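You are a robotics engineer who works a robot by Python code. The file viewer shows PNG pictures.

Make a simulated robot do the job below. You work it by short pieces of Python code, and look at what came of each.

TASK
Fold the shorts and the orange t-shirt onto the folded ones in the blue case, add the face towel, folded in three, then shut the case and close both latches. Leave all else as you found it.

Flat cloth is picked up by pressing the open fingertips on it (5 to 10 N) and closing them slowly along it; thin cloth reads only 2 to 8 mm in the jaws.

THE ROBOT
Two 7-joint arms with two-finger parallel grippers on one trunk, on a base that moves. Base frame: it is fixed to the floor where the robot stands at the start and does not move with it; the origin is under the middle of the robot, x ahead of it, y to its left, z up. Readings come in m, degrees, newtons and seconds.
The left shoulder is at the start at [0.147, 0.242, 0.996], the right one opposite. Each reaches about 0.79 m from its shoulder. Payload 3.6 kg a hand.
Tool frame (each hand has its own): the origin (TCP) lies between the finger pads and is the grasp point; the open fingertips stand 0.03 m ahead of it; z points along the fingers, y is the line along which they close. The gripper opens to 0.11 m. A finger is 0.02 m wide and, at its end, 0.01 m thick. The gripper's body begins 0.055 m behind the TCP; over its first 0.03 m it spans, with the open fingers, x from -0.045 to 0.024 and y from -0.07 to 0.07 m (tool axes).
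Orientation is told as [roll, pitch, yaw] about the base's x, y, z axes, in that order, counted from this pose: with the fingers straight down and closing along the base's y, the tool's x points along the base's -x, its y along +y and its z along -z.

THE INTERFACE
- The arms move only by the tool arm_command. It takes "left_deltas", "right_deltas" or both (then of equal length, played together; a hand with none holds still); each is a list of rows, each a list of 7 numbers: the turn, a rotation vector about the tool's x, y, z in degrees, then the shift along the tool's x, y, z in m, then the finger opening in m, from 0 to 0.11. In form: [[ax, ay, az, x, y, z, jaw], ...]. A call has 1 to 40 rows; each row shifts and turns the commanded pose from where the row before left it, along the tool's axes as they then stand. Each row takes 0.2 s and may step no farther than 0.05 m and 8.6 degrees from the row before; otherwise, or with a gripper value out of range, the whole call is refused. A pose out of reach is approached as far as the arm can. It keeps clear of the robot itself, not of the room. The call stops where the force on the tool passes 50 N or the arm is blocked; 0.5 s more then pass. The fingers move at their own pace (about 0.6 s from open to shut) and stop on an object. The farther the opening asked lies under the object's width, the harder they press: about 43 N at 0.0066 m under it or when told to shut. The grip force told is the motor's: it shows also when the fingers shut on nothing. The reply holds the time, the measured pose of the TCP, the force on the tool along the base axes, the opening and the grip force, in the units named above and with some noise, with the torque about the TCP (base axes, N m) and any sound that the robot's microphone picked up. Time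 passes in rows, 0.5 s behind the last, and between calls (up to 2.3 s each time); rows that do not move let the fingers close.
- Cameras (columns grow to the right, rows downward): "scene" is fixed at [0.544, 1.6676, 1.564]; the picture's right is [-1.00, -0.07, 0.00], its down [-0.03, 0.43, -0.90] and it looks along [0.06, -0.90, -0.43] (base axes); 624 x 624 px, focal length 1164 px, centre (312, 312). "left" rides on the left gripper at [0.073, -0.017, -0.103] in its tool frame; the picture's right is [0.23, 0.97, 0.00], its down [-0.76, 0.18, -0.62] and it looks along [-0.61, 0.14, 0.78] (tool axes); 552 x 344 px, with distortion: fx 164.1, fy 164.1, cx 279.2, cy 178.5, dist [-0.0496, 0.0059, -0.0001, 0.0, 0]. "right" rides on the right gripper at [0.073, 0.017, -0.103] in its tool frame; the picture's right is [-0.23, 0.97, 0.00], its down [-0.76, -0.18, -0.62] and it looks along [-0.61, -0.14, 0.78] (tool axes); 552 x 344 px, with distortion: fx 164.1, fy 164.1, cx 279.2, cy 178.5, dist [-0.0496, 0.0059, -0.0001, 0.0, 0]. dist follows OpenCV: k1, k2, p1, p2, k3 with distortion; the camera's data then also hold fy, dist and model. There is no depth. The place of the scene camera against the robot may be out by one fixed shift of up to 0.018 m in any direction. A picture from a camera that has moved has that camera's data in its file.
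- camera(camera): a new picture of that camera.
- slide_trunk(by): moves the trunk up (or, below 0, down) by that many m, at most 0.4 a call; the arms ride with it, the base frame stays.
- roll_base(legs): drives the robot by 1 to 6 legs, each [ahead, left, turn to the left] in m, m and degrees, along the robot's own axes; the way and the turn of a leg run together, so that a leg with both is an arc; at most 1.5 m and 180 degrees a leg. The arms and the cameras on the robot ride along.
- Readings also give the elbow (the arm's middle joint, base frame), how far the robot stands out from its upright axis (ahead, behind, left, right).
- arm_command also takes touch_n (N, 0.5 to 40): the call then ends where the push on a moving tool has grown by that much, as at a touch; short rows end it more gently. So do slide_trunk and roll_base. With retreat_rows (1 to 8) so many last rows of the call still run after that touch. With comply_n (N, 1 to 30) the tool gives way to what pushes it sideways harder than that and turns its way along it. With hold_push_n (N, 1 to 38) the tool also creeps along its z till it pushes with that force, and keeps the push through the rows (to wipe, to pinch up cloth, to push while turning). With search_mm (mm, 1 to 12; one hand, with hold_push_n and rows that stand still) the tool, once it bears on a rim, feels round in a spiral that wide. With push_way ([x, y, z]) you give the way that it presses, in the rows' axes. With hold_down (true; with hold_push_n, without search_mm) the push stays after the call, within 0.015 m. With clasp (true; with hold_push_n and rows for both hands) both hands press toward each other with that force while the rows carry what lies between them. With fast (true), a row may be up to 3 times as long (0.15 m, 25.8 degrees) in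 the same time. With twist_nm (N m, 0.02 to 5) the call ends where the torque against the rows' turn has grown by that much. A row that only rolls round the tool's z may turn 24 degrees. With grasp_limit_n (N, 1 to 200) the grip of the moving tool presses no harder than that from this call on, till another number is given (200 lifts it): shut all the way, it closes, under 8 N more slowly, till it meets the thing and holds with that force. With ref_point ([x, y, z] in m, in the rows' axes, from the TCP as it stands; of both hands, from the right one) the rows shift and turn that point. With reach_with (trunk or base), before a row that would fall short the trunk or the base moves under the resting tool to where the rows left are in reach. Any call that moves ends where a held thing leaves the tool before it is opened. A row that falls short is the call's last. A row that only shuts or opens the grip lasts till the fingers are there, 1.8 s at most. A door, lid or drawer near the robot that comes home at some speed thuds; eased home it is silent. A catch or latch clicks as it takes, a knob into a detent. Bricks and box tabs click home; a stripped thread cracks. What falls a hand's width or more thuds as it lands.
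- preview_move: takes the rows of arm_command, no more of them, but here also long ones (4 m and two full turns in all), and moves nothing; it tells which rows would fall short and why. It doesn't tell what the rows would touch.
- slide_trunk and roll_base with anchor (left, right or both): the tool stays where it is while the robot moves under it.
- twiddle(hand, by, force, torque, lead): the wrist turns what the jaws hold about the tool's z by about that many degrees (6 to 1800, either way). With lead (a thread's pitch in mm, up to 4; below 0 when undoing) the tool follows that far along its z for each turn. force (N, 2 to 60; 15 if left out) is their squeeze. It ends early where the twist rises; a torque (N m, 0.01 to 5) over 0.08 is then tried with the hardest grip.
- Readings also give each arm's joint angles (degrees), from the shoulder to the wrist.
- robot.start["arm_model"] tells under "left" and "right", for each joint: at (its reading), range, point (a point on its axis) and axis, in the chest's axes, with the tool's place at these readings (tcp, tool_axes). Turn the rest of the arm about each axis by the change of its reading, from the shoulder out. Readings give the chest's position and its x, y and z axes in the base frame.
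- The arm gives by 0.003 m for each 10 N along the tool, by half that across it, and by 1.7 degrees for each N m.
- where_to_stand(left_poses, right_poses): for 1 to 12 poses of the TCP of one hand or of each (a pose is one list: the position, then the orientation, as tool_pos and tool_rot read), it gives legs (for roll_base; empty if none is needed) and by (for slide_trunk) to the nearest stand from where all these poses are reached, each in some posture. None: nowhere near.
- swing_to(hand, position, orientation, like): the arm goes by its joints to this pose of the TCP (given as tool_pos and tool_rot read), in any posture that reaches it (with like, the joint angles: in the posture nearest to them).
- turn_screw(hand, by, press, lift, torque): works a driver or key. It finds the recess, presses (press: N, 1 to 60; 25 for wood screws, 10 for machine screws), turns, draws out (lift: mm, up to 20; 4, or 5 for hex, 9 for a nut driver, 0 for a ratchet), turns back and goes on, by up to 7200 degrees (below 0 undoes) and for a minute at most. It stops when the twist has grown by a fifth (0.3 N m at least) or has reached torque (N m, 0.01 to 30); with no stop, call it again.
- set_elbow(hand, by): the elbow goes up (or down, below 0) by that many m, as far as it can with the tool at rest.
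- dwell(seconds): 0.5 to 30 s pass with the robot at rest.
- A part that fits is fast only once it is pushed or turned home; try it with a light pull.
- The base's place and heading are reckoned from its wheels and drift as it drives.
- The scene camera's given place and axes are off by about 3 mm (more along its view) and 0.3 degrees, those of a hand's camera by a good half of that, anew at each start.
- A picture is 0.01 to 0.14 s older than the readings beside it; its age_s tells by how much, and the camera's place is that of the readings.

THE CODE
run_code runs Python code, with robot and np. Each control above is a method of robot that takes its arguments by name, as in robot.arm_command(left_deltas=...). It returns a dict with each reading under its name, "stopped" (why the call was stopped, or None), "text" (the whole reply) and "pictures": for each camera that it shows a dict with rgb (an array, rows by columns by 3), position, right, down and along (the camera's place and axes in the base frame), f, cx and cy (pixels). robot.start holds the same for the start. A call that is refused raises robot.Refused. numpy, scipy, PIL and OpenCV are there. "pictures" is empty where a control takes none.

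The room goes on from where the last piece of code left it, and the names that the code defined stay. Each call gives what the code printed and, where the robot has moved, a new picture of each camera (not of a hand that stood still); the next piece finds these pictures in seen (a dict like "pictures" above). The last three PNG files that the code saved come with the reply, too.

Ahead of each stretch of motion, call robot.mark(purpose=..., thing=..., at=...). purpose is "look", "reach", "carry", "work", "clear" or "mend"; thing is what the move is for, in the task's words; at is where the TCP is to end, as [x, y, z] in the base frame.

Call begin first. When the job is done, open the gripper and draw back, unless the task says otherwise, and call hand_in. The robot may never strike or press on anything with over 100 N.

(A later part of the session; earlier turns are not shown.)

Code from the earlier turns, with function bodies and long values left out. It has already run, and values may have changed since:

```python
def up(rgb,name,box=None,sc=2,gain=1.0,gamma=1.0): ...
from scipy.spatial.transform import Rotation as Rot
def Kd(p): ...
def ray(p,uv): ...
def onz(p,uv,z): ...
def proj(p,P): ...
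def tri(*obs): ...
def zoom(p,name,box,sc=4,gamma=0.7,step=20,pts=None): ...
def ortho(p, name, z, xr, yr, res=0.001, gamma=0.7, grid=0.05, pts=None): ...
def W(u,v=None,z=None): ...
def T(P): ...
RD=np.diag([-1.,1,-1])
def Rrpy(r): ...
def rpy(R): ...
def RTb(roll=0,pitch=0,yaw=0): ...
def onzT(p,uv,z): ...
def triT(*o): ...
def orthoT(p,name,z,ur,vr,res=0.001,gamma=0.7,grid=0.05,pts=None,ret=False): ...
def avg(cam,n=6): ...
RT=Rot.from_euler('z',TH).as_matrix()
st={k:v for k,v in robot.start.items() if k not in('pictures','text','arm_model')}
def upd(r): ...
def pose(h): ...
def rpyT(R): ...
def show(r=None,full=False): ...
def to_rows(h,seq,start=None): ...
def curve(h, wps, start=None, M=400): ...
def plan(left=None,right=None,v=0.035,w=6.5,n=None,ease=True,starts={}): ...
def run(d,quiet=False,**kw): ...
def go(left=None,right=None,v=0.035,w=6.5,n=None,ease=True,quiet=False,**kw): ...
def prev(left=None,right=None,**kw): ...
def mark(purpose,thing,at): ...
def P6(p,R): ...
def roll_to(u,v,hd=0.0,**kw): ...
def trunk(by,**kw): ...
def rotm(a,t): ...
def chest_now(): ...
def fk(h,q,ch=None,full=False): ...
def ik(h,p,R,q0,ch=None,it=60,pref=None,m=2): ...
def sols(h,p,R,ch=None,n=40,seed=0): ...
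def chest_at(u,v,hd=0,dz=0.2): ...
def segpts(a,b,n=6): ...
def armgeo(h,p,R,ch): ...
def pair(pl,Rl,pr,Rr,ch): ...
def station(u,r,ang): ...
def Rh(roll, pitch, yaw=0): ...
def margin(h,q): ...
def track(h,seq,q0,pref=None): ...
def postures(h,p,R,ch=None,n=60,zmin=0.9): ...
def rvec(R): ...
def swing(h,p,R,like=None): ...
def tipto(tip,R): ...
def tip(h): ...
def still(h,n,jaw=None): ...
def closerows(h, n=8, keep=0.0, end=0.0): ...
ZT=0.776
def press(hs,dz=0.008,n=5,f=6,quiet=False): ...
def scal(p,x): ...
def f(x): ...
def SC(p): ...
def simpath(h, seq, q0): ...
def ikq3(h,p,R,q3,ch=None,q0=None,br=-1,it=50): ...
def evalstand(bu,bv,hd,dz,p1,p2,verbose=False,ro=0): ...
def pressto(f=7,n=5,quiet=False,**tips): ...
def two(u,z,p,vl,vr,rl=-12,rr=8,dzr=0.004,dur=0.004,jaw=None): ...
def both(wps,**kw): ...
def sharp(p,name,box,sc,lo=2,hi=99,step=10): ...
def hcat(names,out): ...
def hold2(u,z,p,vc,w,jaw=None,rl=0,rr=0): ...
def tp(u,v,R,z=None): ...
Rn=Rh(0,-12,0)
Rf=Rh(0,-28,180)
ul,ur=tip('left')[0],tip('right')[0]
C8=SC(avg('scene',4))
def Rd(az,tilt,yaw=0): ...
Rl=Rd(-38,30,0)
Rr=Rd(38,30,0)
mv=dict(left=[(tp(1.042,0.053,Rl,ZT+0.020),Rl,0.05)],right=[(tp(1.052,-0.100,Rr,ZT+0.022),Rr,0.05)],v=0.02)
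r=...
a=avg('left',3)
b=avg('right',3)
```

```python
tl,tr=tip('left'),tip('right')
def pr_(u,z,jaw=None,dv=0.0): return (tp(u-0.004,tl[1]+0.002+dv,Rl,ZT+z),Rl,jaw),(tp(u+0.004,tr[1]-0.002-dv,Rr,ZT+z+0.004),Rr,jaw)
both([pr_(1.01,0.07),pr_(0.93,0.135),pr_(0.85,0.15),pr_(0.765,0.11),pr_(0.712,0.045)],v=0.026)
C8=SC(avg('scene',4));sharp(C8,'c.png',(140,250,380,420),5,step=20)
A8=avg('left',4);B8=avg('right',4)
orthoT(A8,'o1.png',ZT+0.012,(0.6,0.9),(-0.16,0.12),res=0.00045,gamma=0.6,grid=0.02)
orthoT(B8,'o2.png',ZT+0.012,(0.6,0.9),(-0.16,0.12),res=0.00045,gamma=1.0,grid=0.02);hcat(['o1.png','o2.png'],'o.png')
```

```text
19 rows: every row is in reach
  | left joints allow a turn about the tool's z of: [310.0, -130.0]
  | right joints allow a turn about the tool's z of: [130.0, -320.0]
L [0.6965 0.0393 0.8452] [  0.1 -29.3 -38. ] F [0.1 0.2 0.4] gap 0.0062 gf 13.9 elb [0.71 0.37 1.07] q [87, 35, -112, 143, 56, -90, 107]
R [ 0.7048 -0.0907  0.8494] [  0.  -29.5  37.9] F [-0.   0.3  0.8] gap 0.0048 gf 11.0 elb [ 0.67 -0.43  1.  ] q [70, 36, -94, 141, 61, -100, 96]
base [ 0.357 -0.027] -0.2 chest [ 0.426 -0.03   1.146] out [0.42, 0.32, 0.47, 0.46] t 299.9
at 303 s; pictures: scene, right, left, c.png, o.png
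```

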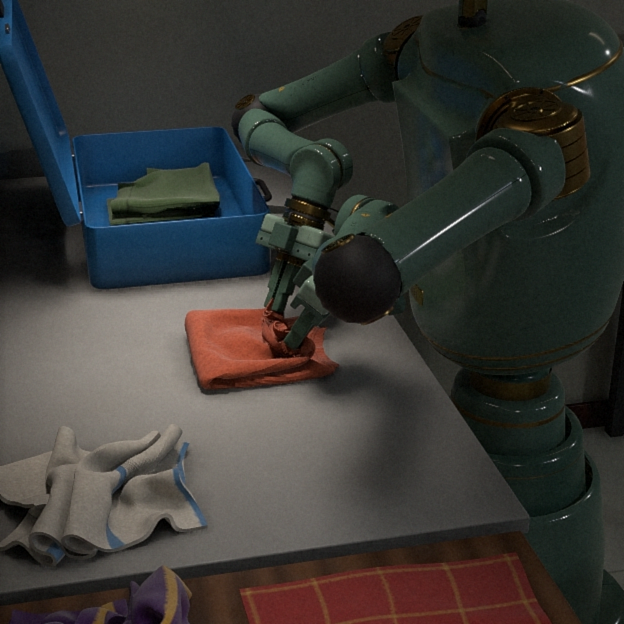

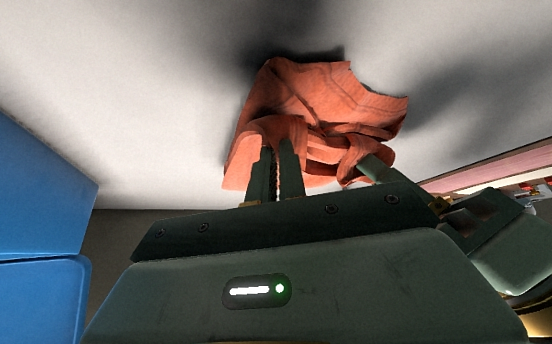

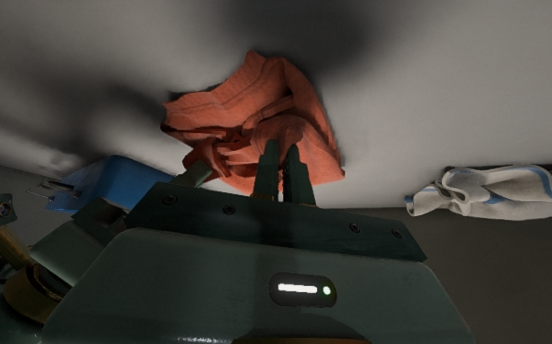

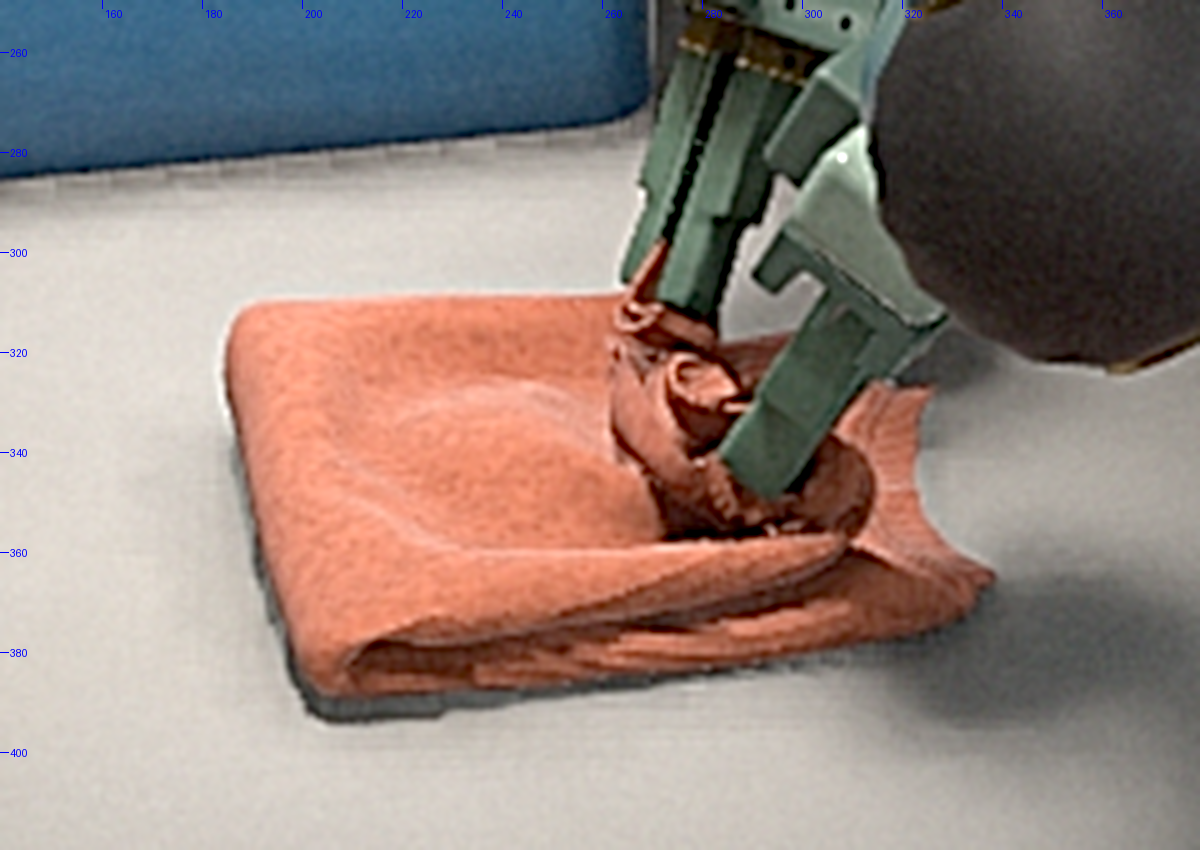

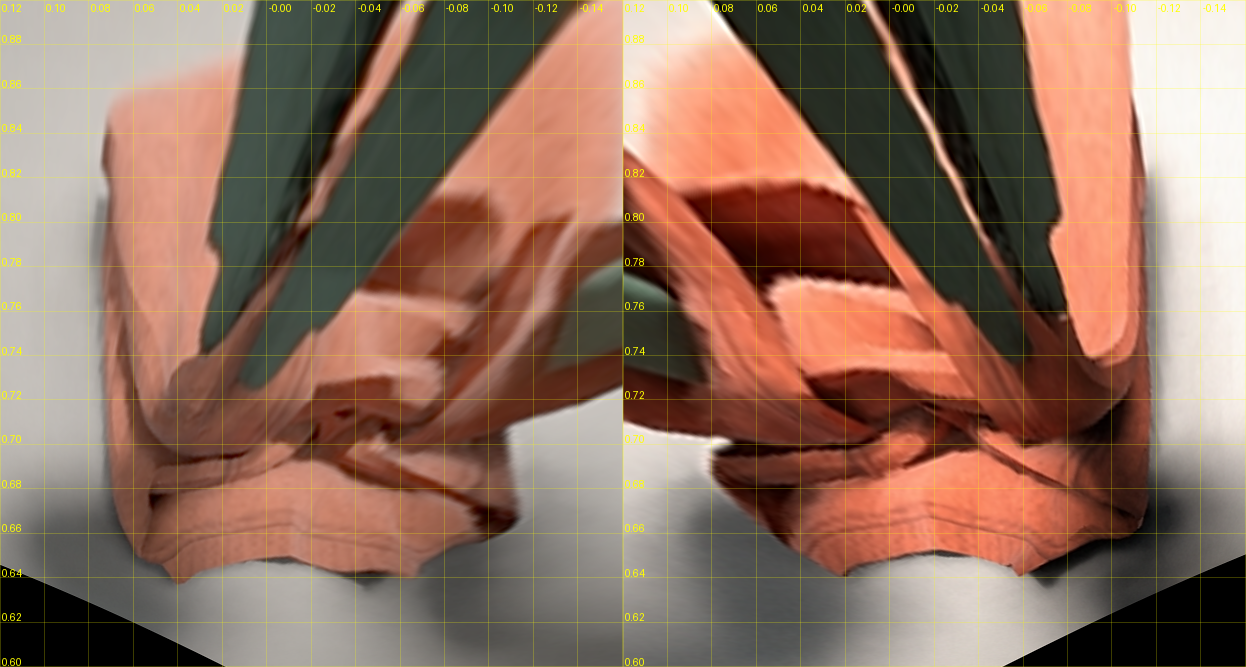

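```python
mark('clear','the orange t-shirt',[0.70,-0.025,0.95])
def sw(u,z,tilt,dv,jaw,az=38):
    a_=Rd(-az,tilt);b_=Rd(az,tilt)
    return (tp(u-0.004,tl[1]+0.002+dv,a_,ZT+z),a_,jaw),(tp(u+0.004,tr[1]-0.002-dv,b_,ZT+z+0.004),b_,jaw)
both([sw(0.70,0.040,27,0.006,0.03),sw(0.675,0.036,17,0.014,0.035),sw(0.645,0.036,8,0.024,0.035),sw(0.645,0.08,6,0.03,0.04,45),sw(0.76,0.17,10,0.04,0.06,70)],v=0.02,w=6)
C8=SC(avg('scene',4));sharp(C8,'c.png',(140,250,380,420),5,step=20)
A8=avg('left',4);B8=avg('right',4)
orthoT(A8,'o1.png',ZT+0.02,(0.6,0.9),(-0.16,0.12),res=0.00045,gamma=0.6,grid=0.02)
orthoT(B8,'o2.png',ZT+0.02,(0.6,0.9),(-0.16,0.12),res=0.00045,gamma=1.0,grid=0.02);hcat(['o1.png','o2.png'],'o.png')
```

```text
16 rows: left hand would fall short: row 7, 8, 9 (row 7: joint 4 at its end (1 is at the shoulder); short by 0.025 m and 3.0 degrees; another posture of the arm reaches the last pose; with reach_with the robot looks for a place from which the rows are in reach)
at 303 s; pictures: scene, c.png, o.png
```

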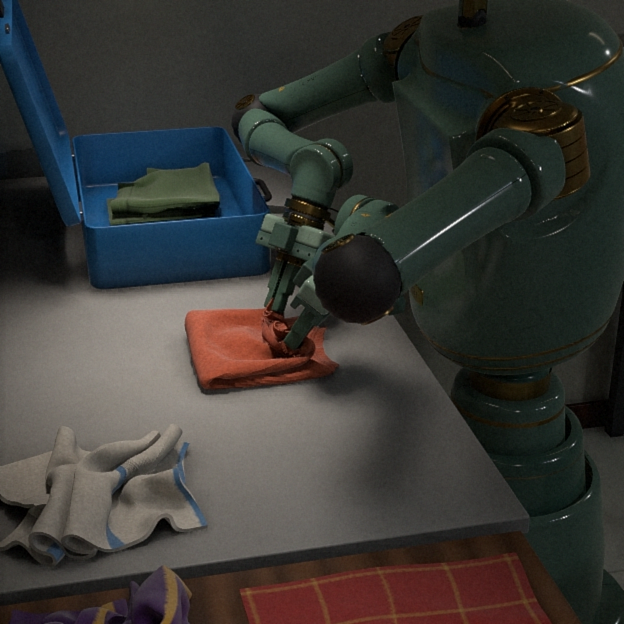

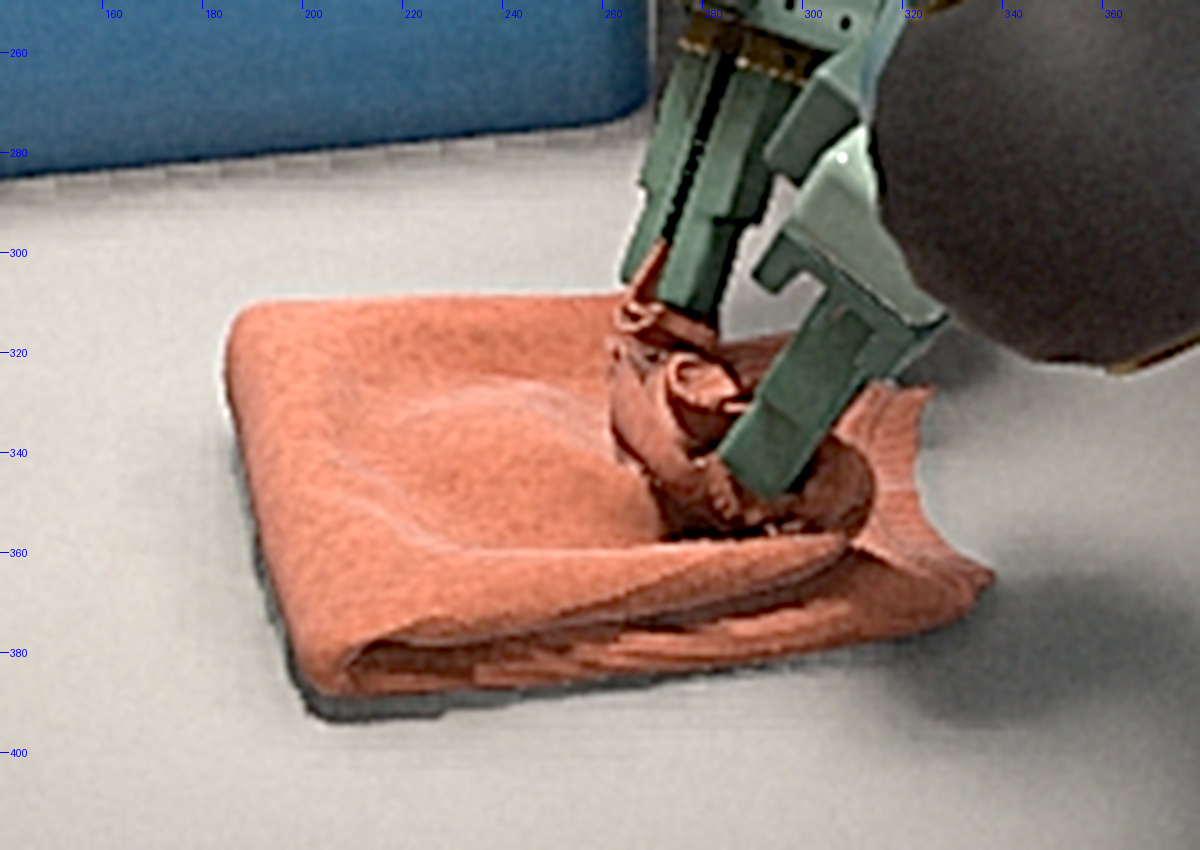

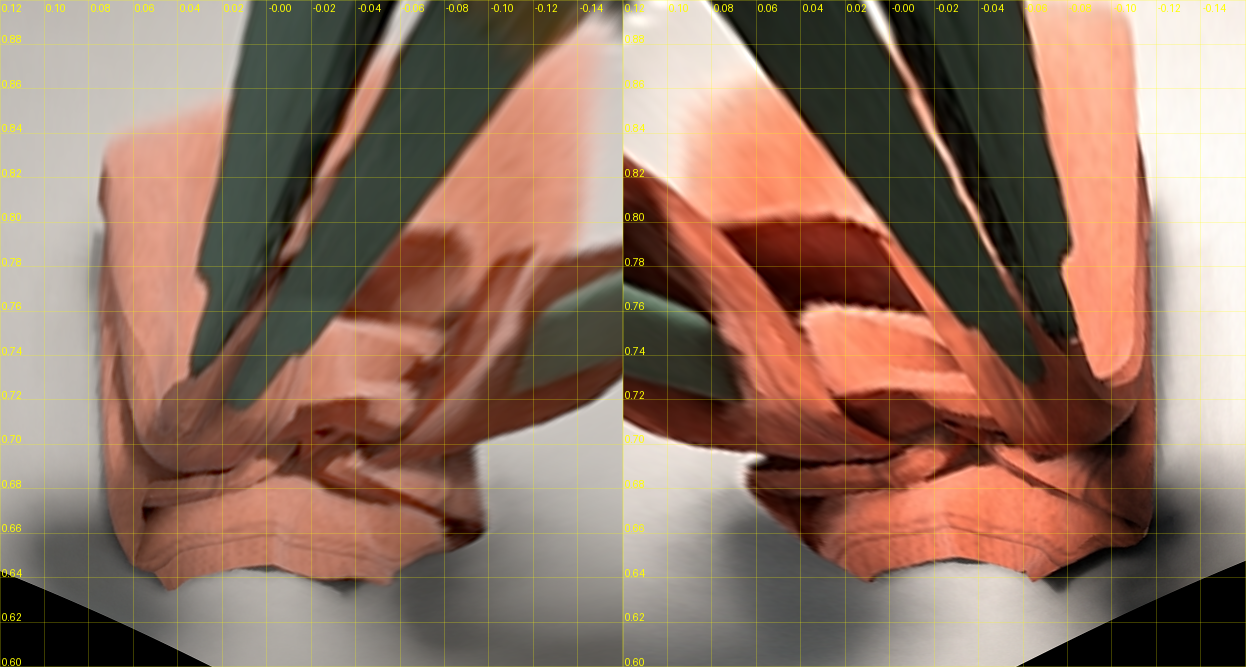

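```python
import inspect
print(tl,tr)
print(tip('left'),tip('right'))
print(st.keys())
```

```text
[1.03697767 0.02910645 0.78197774] [ 1.0451592  -0.07856273  0.78847809]
[0.70814743 0.03033908 0.81903796] [ 0.71642977 -0.08160118  0.82328933]
dict_keys(['stopped', 'clock', 'left_tool_pos', 'left_tool_rot', 'left_ft_force', 'left_moment', 'left_finger_gap', 'left_finger_force', 'left_joint angles', 'left_elbow', 'right_tool_pos', 'right_tool_rot', 'right_ft_force', 'right_moment', 'right_finger_gap', 'right_finger_force', 'right_joint angles', 'right_elbow', 'trunk travel left (down, up)', 'robot x, y, heading', 'stands out', 'chest position', 'chest axes', "left joints allow a turn about the tool's z of", "right joints allow a turn about the tool's z of", 'left_mean force', 'right_mean force', 'taken', 'stopped in row 3 (right hand)', 'stopped in row 9 (right hand)', 'stopped in row 5 (left hand)'])
at 303 s; pictures: none, as the robot has not moved
```

```python
from PIL import Image
S=avg('scene',4); L=avg('left',4); R_=avg('right',4)
Image.fromarray(S['rgb'].astype(np.uint8)).resize((1248,1248),Image.LANCZOS).save('S.png')
im=np.concatenate([L['rgb'],R_['rgb']],0).astype(np.uint8)
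Image.fromarray(im).resize((1104,1376),Image.LANCZOS).save('LR.png')
```

```text
at 303 s; pictures: S.png, LR.png
```

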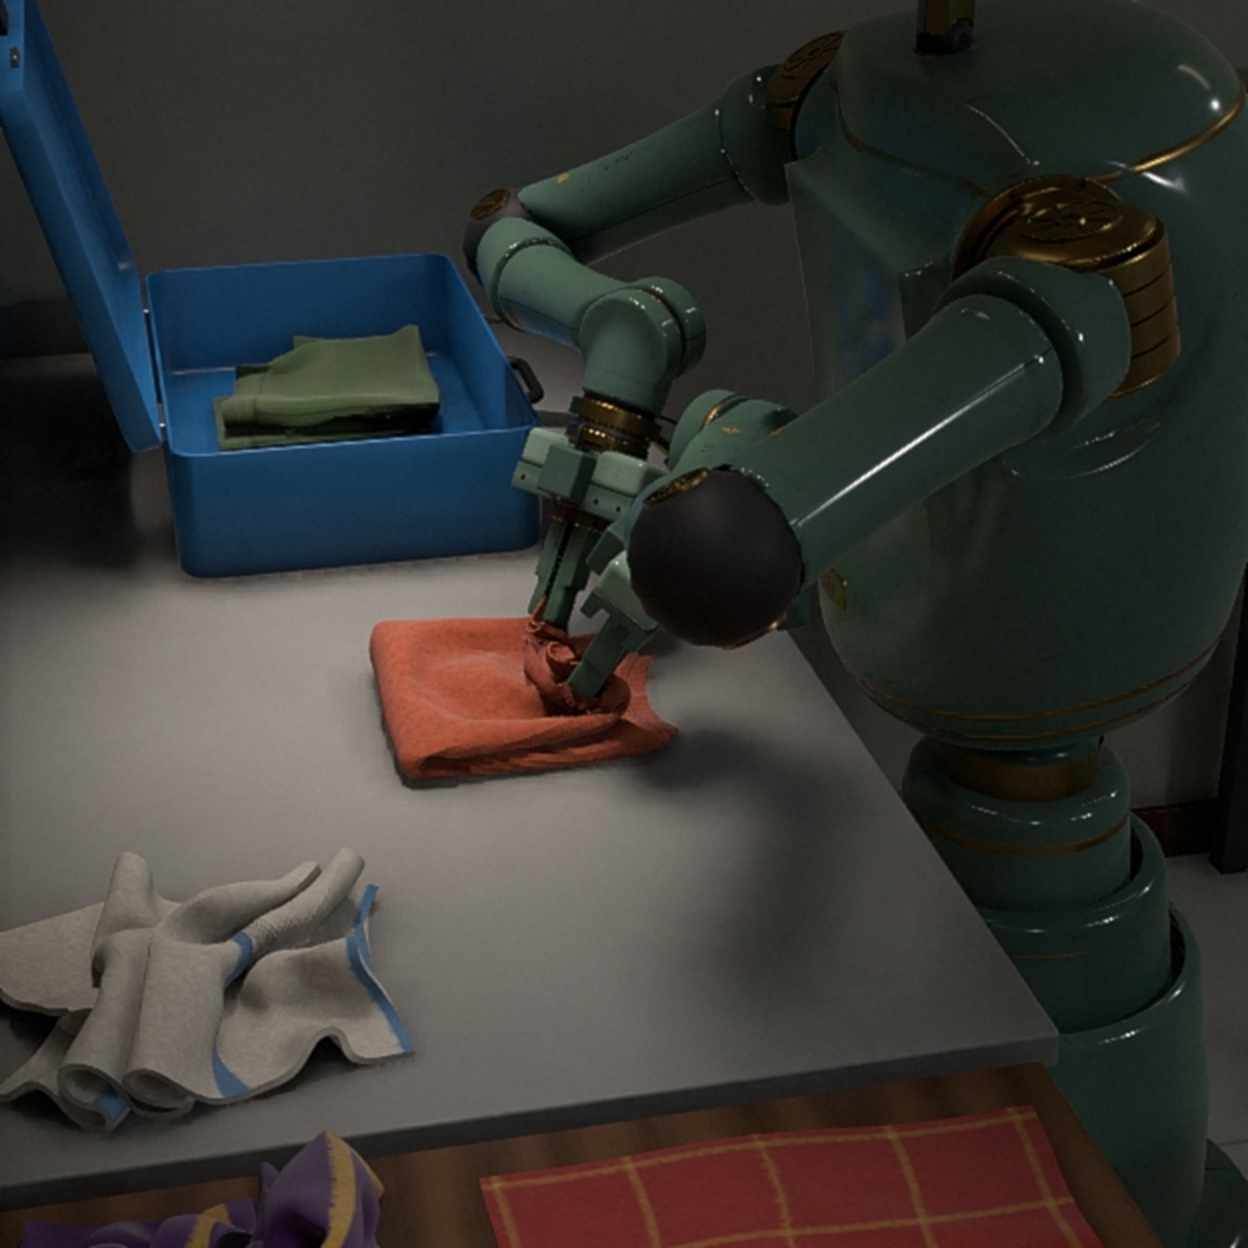

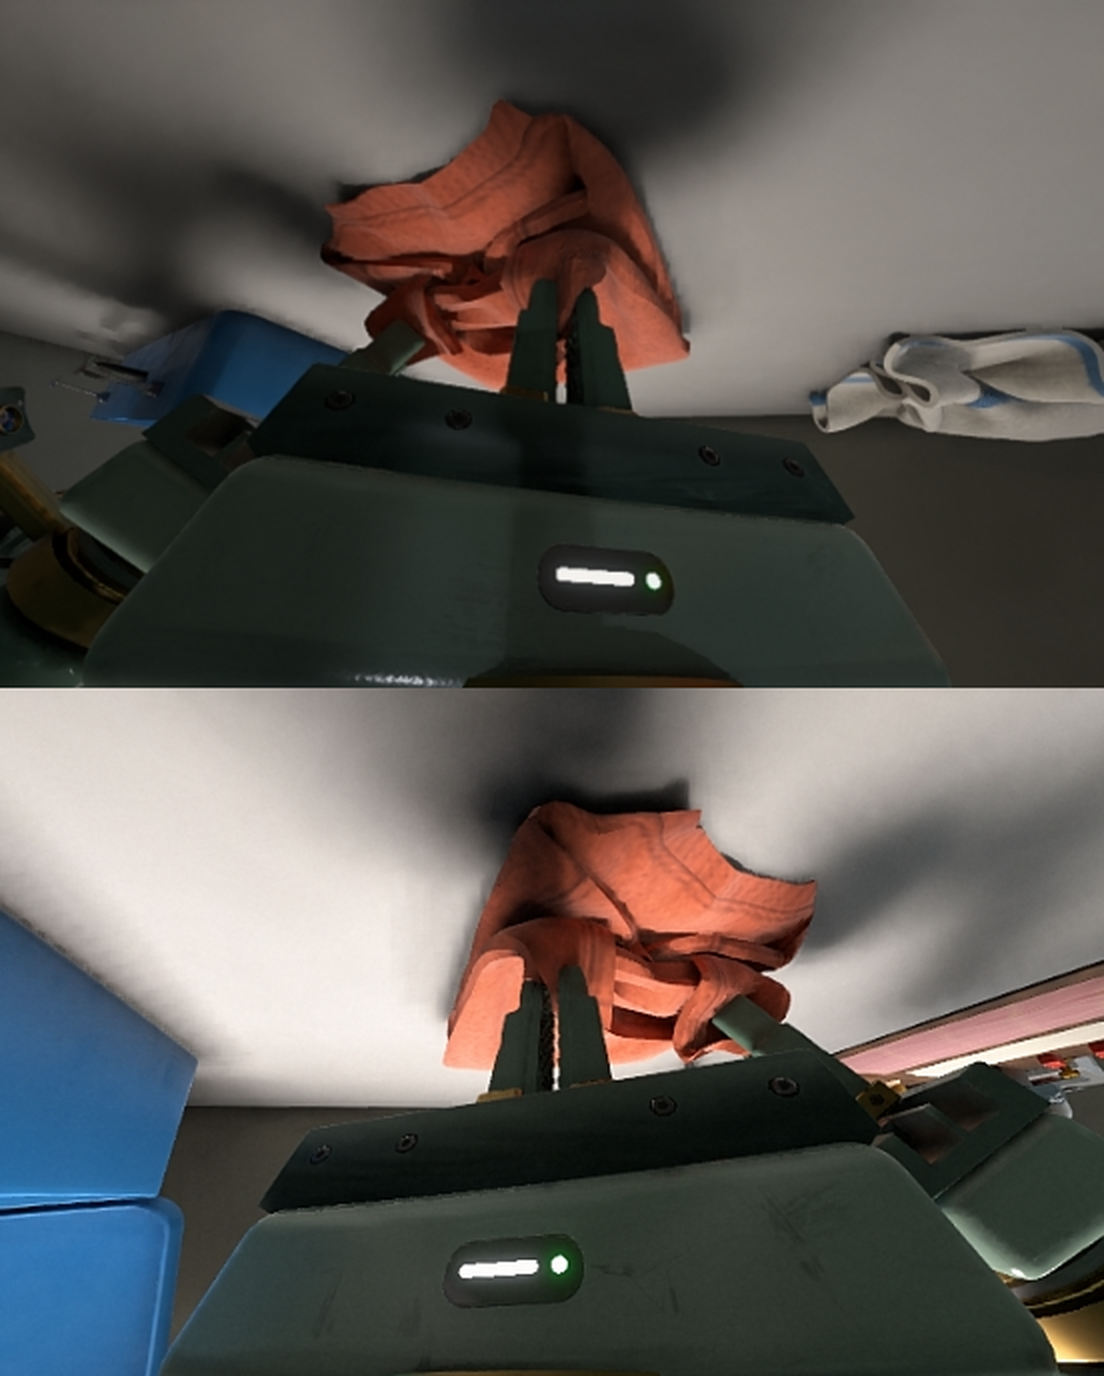

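```python
S=avg('scene',8)
sharp(S,'Sz.png',(170,270,360,410),6)
sharp(L,'a.png',(140,30,360,220),4); sharp(R_,'b.png',(210,30,430,220),4); hcat(['a.png','b.png'],'LRz.png')
print(st['left_joint angles'],st['right_joint angles'],st['chest position'],T(st['chest position']))
```

```text
[86.6, 35.1, -111.8, 142.6, 56.3, -90.0, 106.8] [70.2, 36.3, -93.7, 140.6, 61.3, -99.5, 96.5] [0.4169, 0.0916, 1.1461] [ 0.42580047 -0.02983499  1.1461    ]
at 303 s; pictures: Sz.png, LRz.png
```

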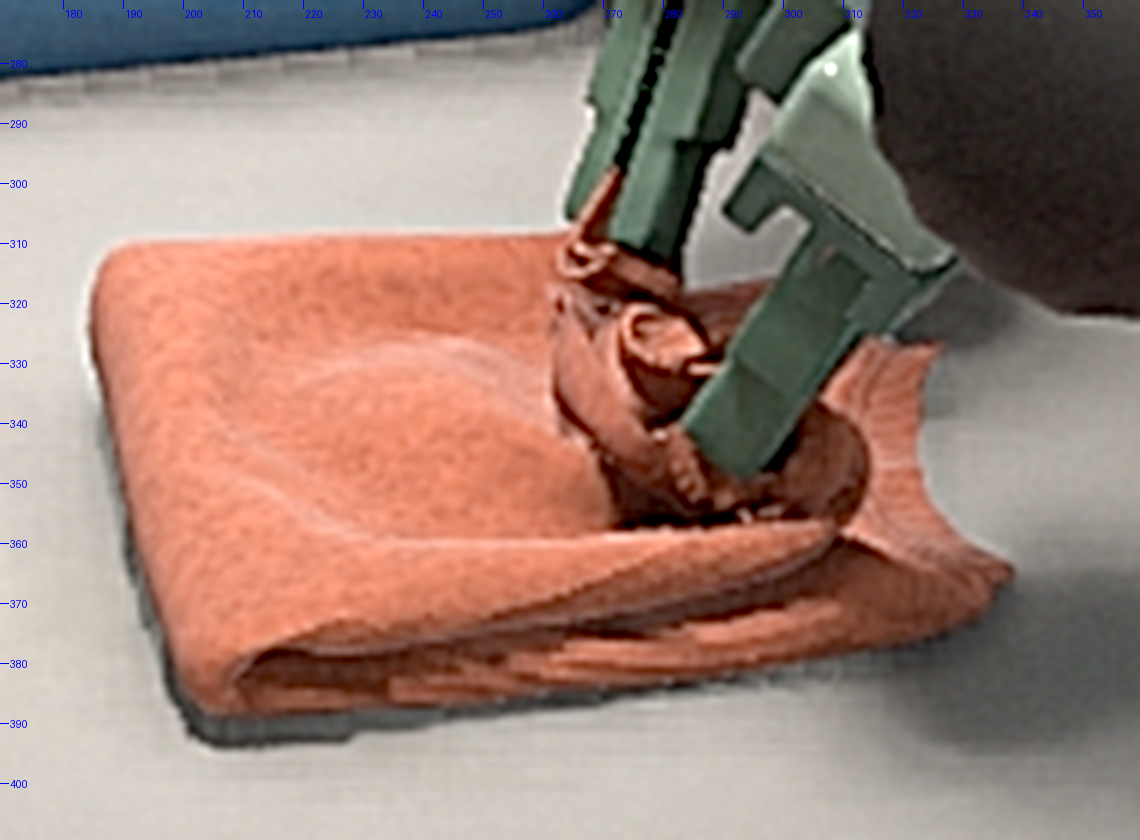

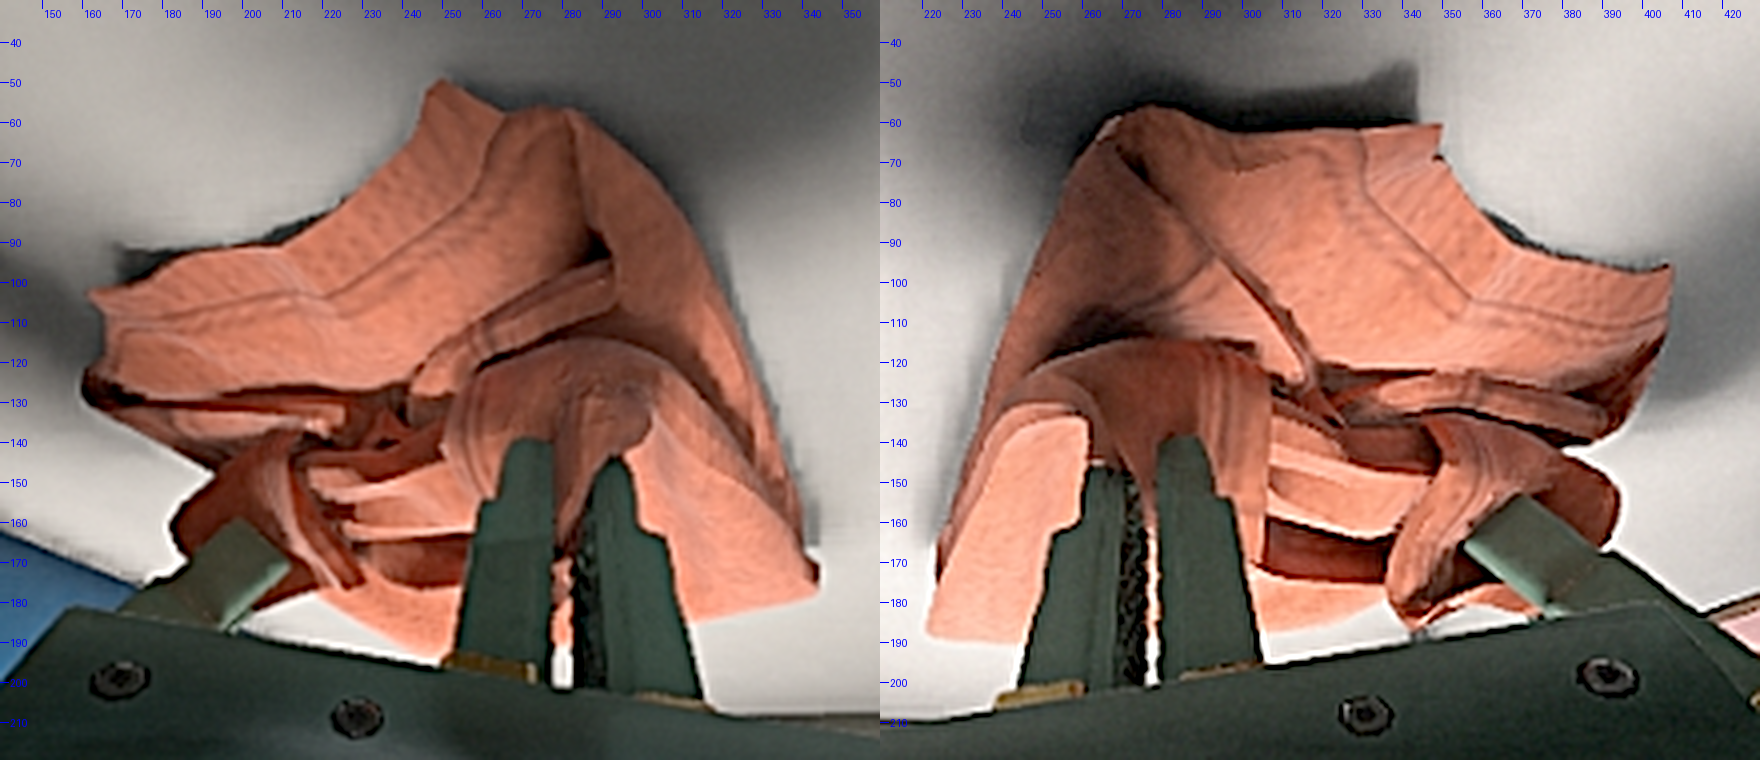

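```python
wps=[sw(0.700,0.054,40,0.004,0.0,36),sw(0.690,0.056,48,0.008,0.0,34),sw(0.672,0.046,48,0.012,0.028,34),sw(0.648,0.036,42,0.018,0.034,34),sw(0.625,0.036,36,0.024,0.034,36),sw(0.62,0.08,25,0.034,0.04,45),sw(0.74,0.17,12,0.04,0.06,70)]
for bu in (0.27,0.24,0.21):
    ch=chest_at(bu,-0.027,0,0.143)
    print('base',bu)
    for k,h in enumerate(('left','right')):
        seq=[(pose(h)[0],pose(h)[1],chest_at(b,-0.027,0,0.143)) for b in np.linspace(0.357,bu,5)]+[(w[k][0],w[k][1],ch) for w in wps]
        o=simpath(h,seq,st[h+'_joint angles'])
        for q,e,el in o[4:]: print(h,q.round(0),round(e,4),el.round(2),round(margin(h,q)))
```

```text
base 0.27
left [  91.   36. -108.  128.   62.  -75.   88.] 0.0 [0.62 0.38 1.09] 16
left [  85.   41. -108.  136.   43.  -77.   97.] 0.0001 [0.6  0.4  1.06] 8
left [  78.   44. -108.  139.   27.  -79.  103.] 0.0001 [0.58 0.41 1.04] 5
left [  75.   45. -110.  141.   24.  -81.  104.] 0.0 [0.57 0.42 1.03] 3
left [  74.   44. -109.  142.   31.  -86.  103.] 0.0049 [0.57 0.41 1.02] 2
left [  72.   44. -104.  142.   43.  -88.   97.] 0.0177 [0.57 0.41 1.02] 2
left [ 85.  44. -96. 142.  78. -89.  82.] 0.0219 [0.59 0.41 1.07] 2
left [104.  39. -90. 115. 120. -94.  34.] 0.0 [0.62 0.39 1.16] 29
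right [ 75.  38. -89. 127.  66. -86.  79.] 0.0 [ 0.6  -0.44  1.03] 17
right [ 69.  42. -89. 134.  48. -83.  85.] 0.0001 [ 0.57 -0.46  1.01] 10
right [ 62.  45. -90. 138.  32. -81.  89.] 0.0001 [ 0.55 -0.47  0.99] 6
right [ 59.  46. -91. 140.  28. -82.  90.] 0.0 [ 0.54 -0.47  0.98] 4
right [ 59.  45. -91. 142.  35. -89.  92.] 0.0006 [ 0.54 -0.47  0.98] 2
right [ 59.  44. -88. 142.  46. -93.  88.] 0.013 [ 0.54 -0.46  0.98] 2
right [  72.   43.  -81.  142.   82. -101.   81.] 0.0159 [ 0.58 -0.46  1.02] 2
right [  93.   36.  -76.  112.  121. -108.   40.] 0.0 [ 0.63 -0.43  1.11] 32
base 0.24
left [  92.   35. -107.  122.   64.  -70.   82.] 0.0 [0.6  0.37 1.09] 22
left [  87.   41. -106.  131.   45.  -71.   92.] 0.0001 [0.57 0.4  1.07] 13
left [  80.   44. -106.  135.   29.  -73.   98.] 0.0 [0.55 0.41 1.05] 9
left [  77.   45. -107.  136.   26.  -75.  100.] 0.0 [0.55 0.42 1.03] 8
left [  77.   44. -108.  139.   34.  -80.  100.] 0.0 [0.55 0.41 1.04] 5
left [  80.   44. -109.  141.   43.  -83.   99.] 0.0 [0.55 0.41 1.05] 3
left [  96.   45. -107.  142.   72.  -79.   83.] 0.0008 [0.57 0.41 1.11] 2
left [ 114.   36. -102.  107.  122.  -83.   24.] 0.0 [0.6  0.37 1.2 ] 37
right [ 76.  37. -88. 121.  68. -82.  74.] 0.0 [ 0.57 -0.43  1.03] 23
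right [ 70.  42. -87. 129.  50. -79.  80.] 0.0001 [ 0.55 -0.45  1.01] 15
right [ 64.  45. -87. 133.  34. -76.  85.] 0.0001 [ 0.52 -0.47  1.  ] 11
right [ 61.  46. -88. 135.  30. -77.  86.] 0.0 [ 0.51 -0.47  0.99] 9
right [ 61.  45. -89. 138.  38. -84.  87.] 0.0 [ 0.51 -0.47  0.99] 6
right [ 63.  45. -89. 140.  48. -89.  87.] 0.0 [ 0.52 -0.47  0.99] 4
right [ 78.  45. -86. 141.  78. -93.  78.] 0.0 [ 0.55 -0.47  1.05] 3
right [  98.   35.  -82.  105.  121. -102.   32.] 0.0 [ 0.6  -0.42  1.13] 39
base 0.21
left [  93.   34. -106.  116.   67.  -66.   76.] 0.0 [0.57 0.37 1.1 ] 28
left [  88.   40. -105.  125.   47.  -66.   86.] 0.0001 [0.55 0.4  1.08] 19
left [  81.   44. -104.  129.   32.  -68.   94.] 0.0 [0.53 0.41 1.05] 15
left [  78.   45. -105.  132.   28.  -70.   96.] 0.0 [0.52 0.41 1.04] 12
left [  79.   44. -106.  134.   36.  -74.   96.] 0.0 [0.52 0.41 1.04] 10
left [  82.   44. -107.  137.   45.  -77.   94.] 0.0 [0.53 0.41 1.05] 7
left [  98.   44. -107.  137.   74.  -75.   77.] 0.0 [0.54 0.41 1.12] 7
left [ 114.   33. -104.  100.  125.  -83.   18.] 0.0 [0.57 0.36 1.2 ] 39
right [ 78.  35. -87. 114.  70. -79.  68.] 0.0 [ 0.55 -0.43  1.03] 30
right [ 72.  41. -86. 123.  53. -75.  75.] 0.0001 [ 0.52 -0.45  1.02] 21
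right [ 65.  44. -85. 128.  37. -72.  80.] 0.0001 [ 0.5  -0.46  1.  ] 16
right [ 62.  45. -86. 130.  33. -72.  82.] 0.0 [ 0.49 -0.47  0.99] 14
right [ 63.  45. -87. 133.  41. -79.  83.] 0.0 [ 0.49 -0.47  0.99] 11
right [ 66.  45. -88. 135.  50. -84.  82.] 0.0 [ 0.5  -0.47  1.  ] 9
right [ 80.  45. -86. 135.  80. -89.  72.] 0.0 [ 0.53 -0.47  1.05] 9
right [  99.   32.  -83.   97.  121. -101.   26.] 0.0 [ 0.58 -0.41  1.14] 43
at 303 s; pictures: none, as the robot has not moved
```

```python
mark('work','orange t-shirt',[0.66,0.04,0.84])
r=roll_to(0.222,-0.027,0,anchor='both')
print(tip('left'),tip('right'))
```

```text
L [0.6979 0.0376 0.8456] [  0.  -29.6 -37.9] F [-0.3 -0.   0.4] gap 0.0062 gf 14.1 elb [0.58 0.37 1.1 ] q [92, 35, -107, 118, 65, -67, 78]
R [ 0.7058 -0.0914  0.8496] [ -0.  -29.7  37.9] F [-0.2  0.4  0.5] gap 0.0048 gf 11.4 elb [ 0.56 -0.43  1.03] q [76, 35, -87, 116, 69, -80, 70]
base [ 0.225 -0.031] -0.1 chest [ 0.291 -0.029  1.147] out [0.51, 0.32, 0.47, 0.46] t 306.0
[0.70959862 0.02847867 0.81951515] [ 0.71753986 -0.08226778  0.82354105]
at 306 s; pictures: scene
```

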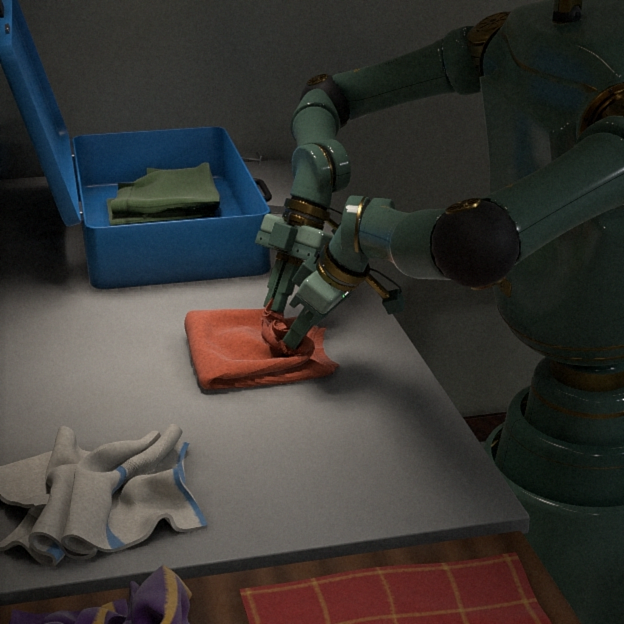

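```python
r=both(wps[:2],v=0.012,w=5)
print(tip('left'),tip('right'))
S=avg('scene',6); sharp(S,'Sz.png',(170,270,380,410),6)
```

```text
6 rows: every row is in reach
  | left joints allow a turn about the tool's z of: [310.0, -160.0]
  | right joints allow a turn about the tool's z of: [150.0, -310.0]
L [0.6683 0.0515 0.8525] [ -0.2 -47.9 -34.1] F [-0.4 -0.1  0. ] gap 0.0062 gf 14.6 elb [0.53 0.41 1.05] q [79, 45, -104, 132, 31, -69, 94]
R [ 0.6758 -0.1014  0.8558] [  0.3 -48.   33.6] F [-0.3  0.1  1.2] gap 0.0048 gf 11.4 elb [ 0.51 -0.46  0.99] q [63, 43, -85, 130, 36, -74, 81]
base [ 0.225 -0.031] -0.1 chest [ 0.292 -0.029  1.147] out [0.48, 0.32, 0.51, 0.5] t 307.9
[0.68670484 0.03893144 0.83238732] [ 0.69424081 -0.08895291  0.83572636]
at 308 s; pictures: scene, right, left, Sz.png
```

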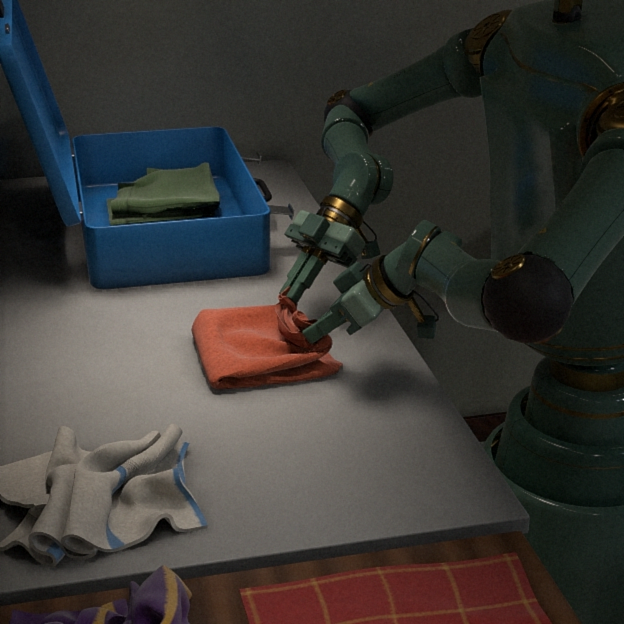

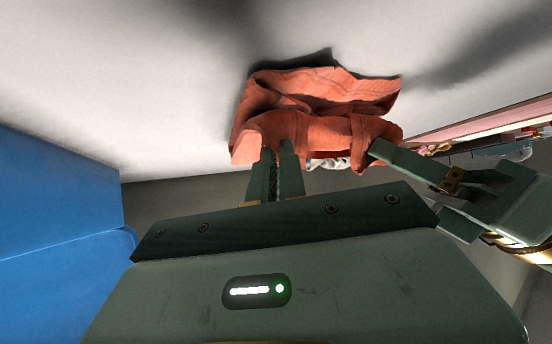

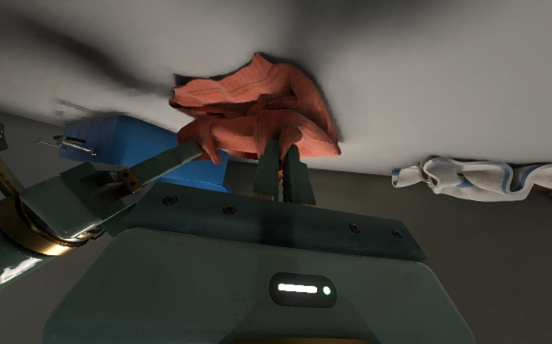

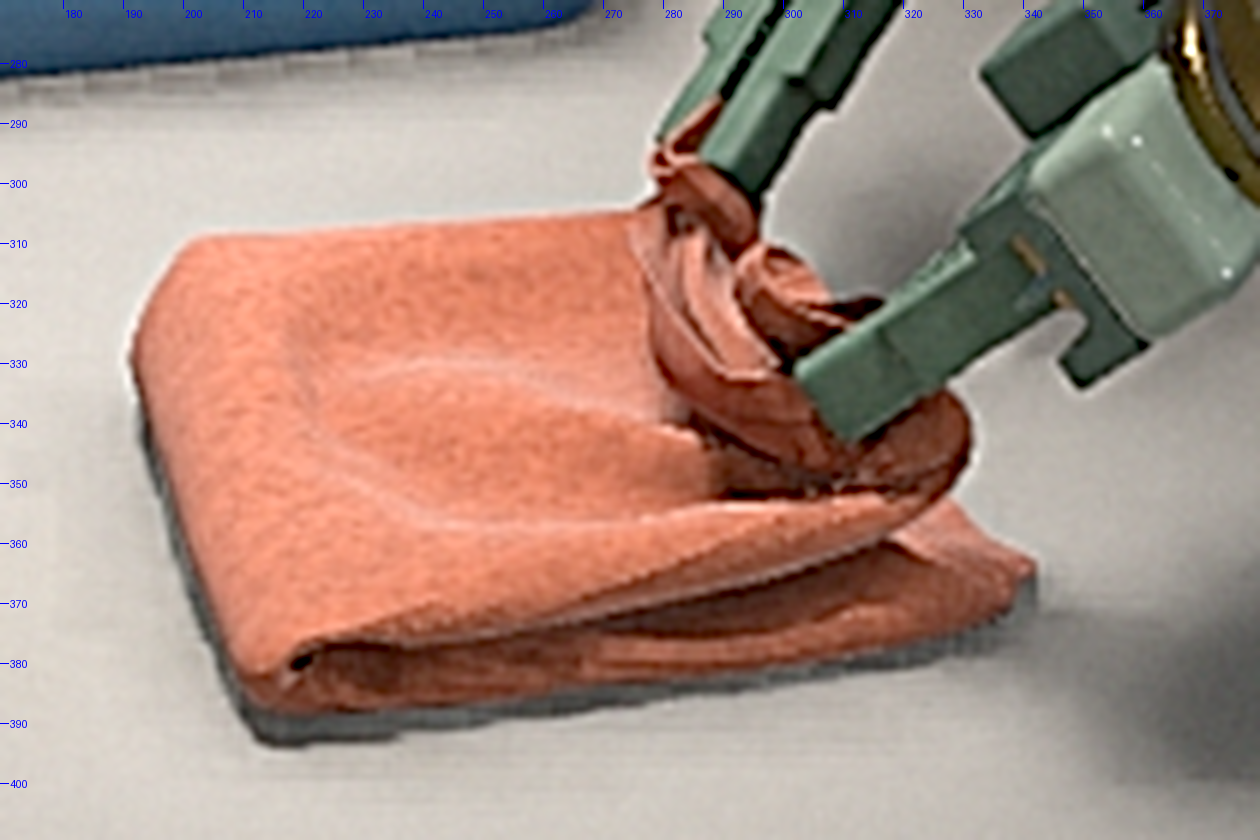

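```python
mark('clear','orange t-shirt',[0.74,0.08,0.97])
wps2=[sw(0.688,0.052,48,0.010,0.022,34),sw(0.668,0.044,46,0.014,0.03,34),sw(0.640,0.040,40,0.020,0.034,34),sw(0.625,0.07,30,0.030,0.04,42),sw(0.70,0.16,14,0.04,0.05,65)]
r=both(wps2,v=0.02,w=6)
print(tip('left'),tip('right'))
S=avg('scene',6); sharp(S,'Sz.png',(170,270,380,410),6)
```

```text
14 rows: every row is in reach
  | left joints allow a turn about the tool's z of: [220.0, -170.0]
  | right joints allow a turn about the tool's z of: [140.0, -240.0]
L [0.6922 0.0784 0.9648] [ -0.1 -14.  -64.4] F [0.  0.  0.1] gap 0.0513 gf 0.1 elb [0.57 0.39 1.18] q [111, 40, -101, 115, 116, -82, 34]
R [ 0.7005 -0.1267  0.9696] [ -0.2 -13.9  65.4] F [-0.   0.3  0.5] gap 0.0499 gf 0.0 elb [ 0.58 -0.44  1.12] q [96, 37, -82, 112, 116, -99, 40]
base [ 0.225 -0.031] -0.1 chest [ 0.292 -0.029  1.147] out [0.53, 0.32, 0.48, 0.47] t 311.7
[0.69527394 0.07178758 0.93569117] [ 0.70361212 -0.12023247  0.94047868]
at 312 s; pictures: scene, right, left, Sz.png
```

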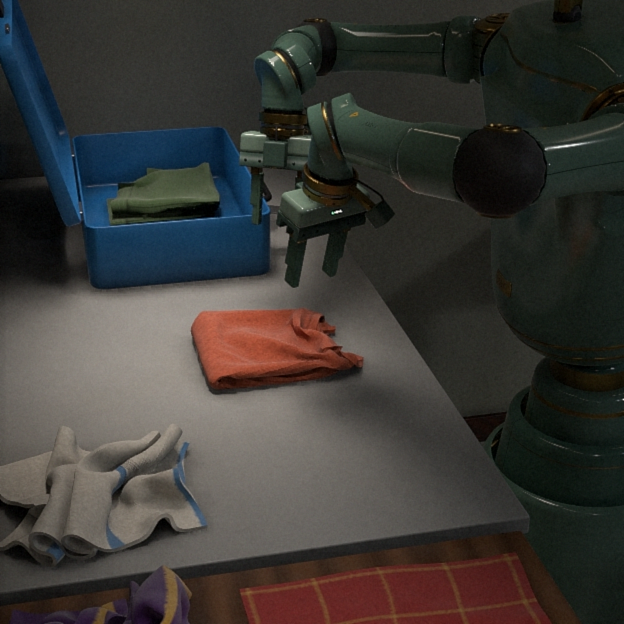

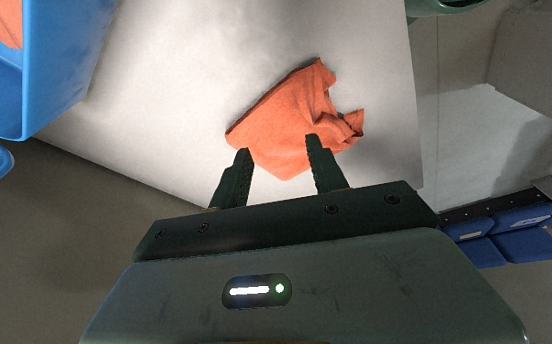

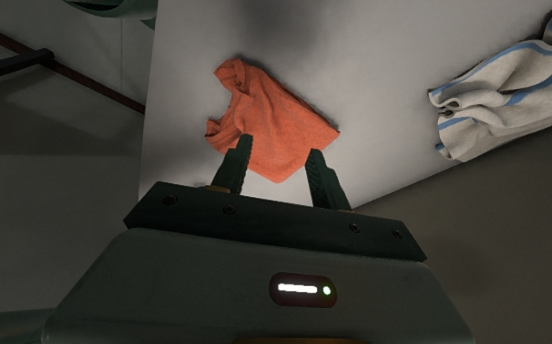

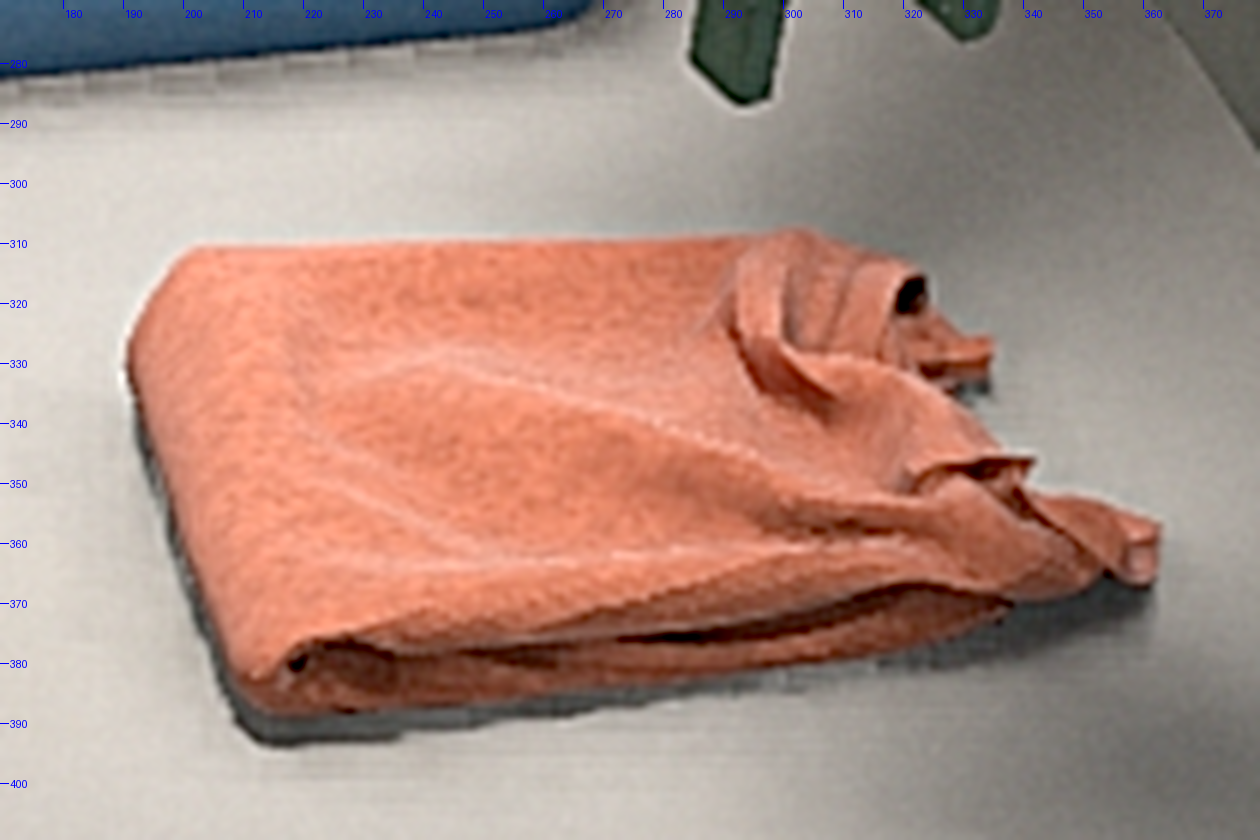

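```python
L=avg('left',6); R_=avg('right',6)
orthoT(L,'a.png',ZT+0.012,(0.56,0.90),(-0.18,0.14),0.0005,0.6); orthoT(R_,'b.png',ZT+0.012,(0.56,0.90),(-0.18,0.14),0.0005,1.0); orthoT(SC(S),'c.png',ZT+0.012,(0.56,0.90),(-0.18,0.14),0.0005,0.6)
hcat(['a.png','b.png','c.png'],'O.png')
sharp(L,'a.png',(190,45,350,195),5); sharp(R_,'b.png',(215,45,380,195),5,hi=99.9); hcat(['a.png','b.png'],'LRz.png')
```

```text
at 312 s; pictures: O.png, LRz.png
```

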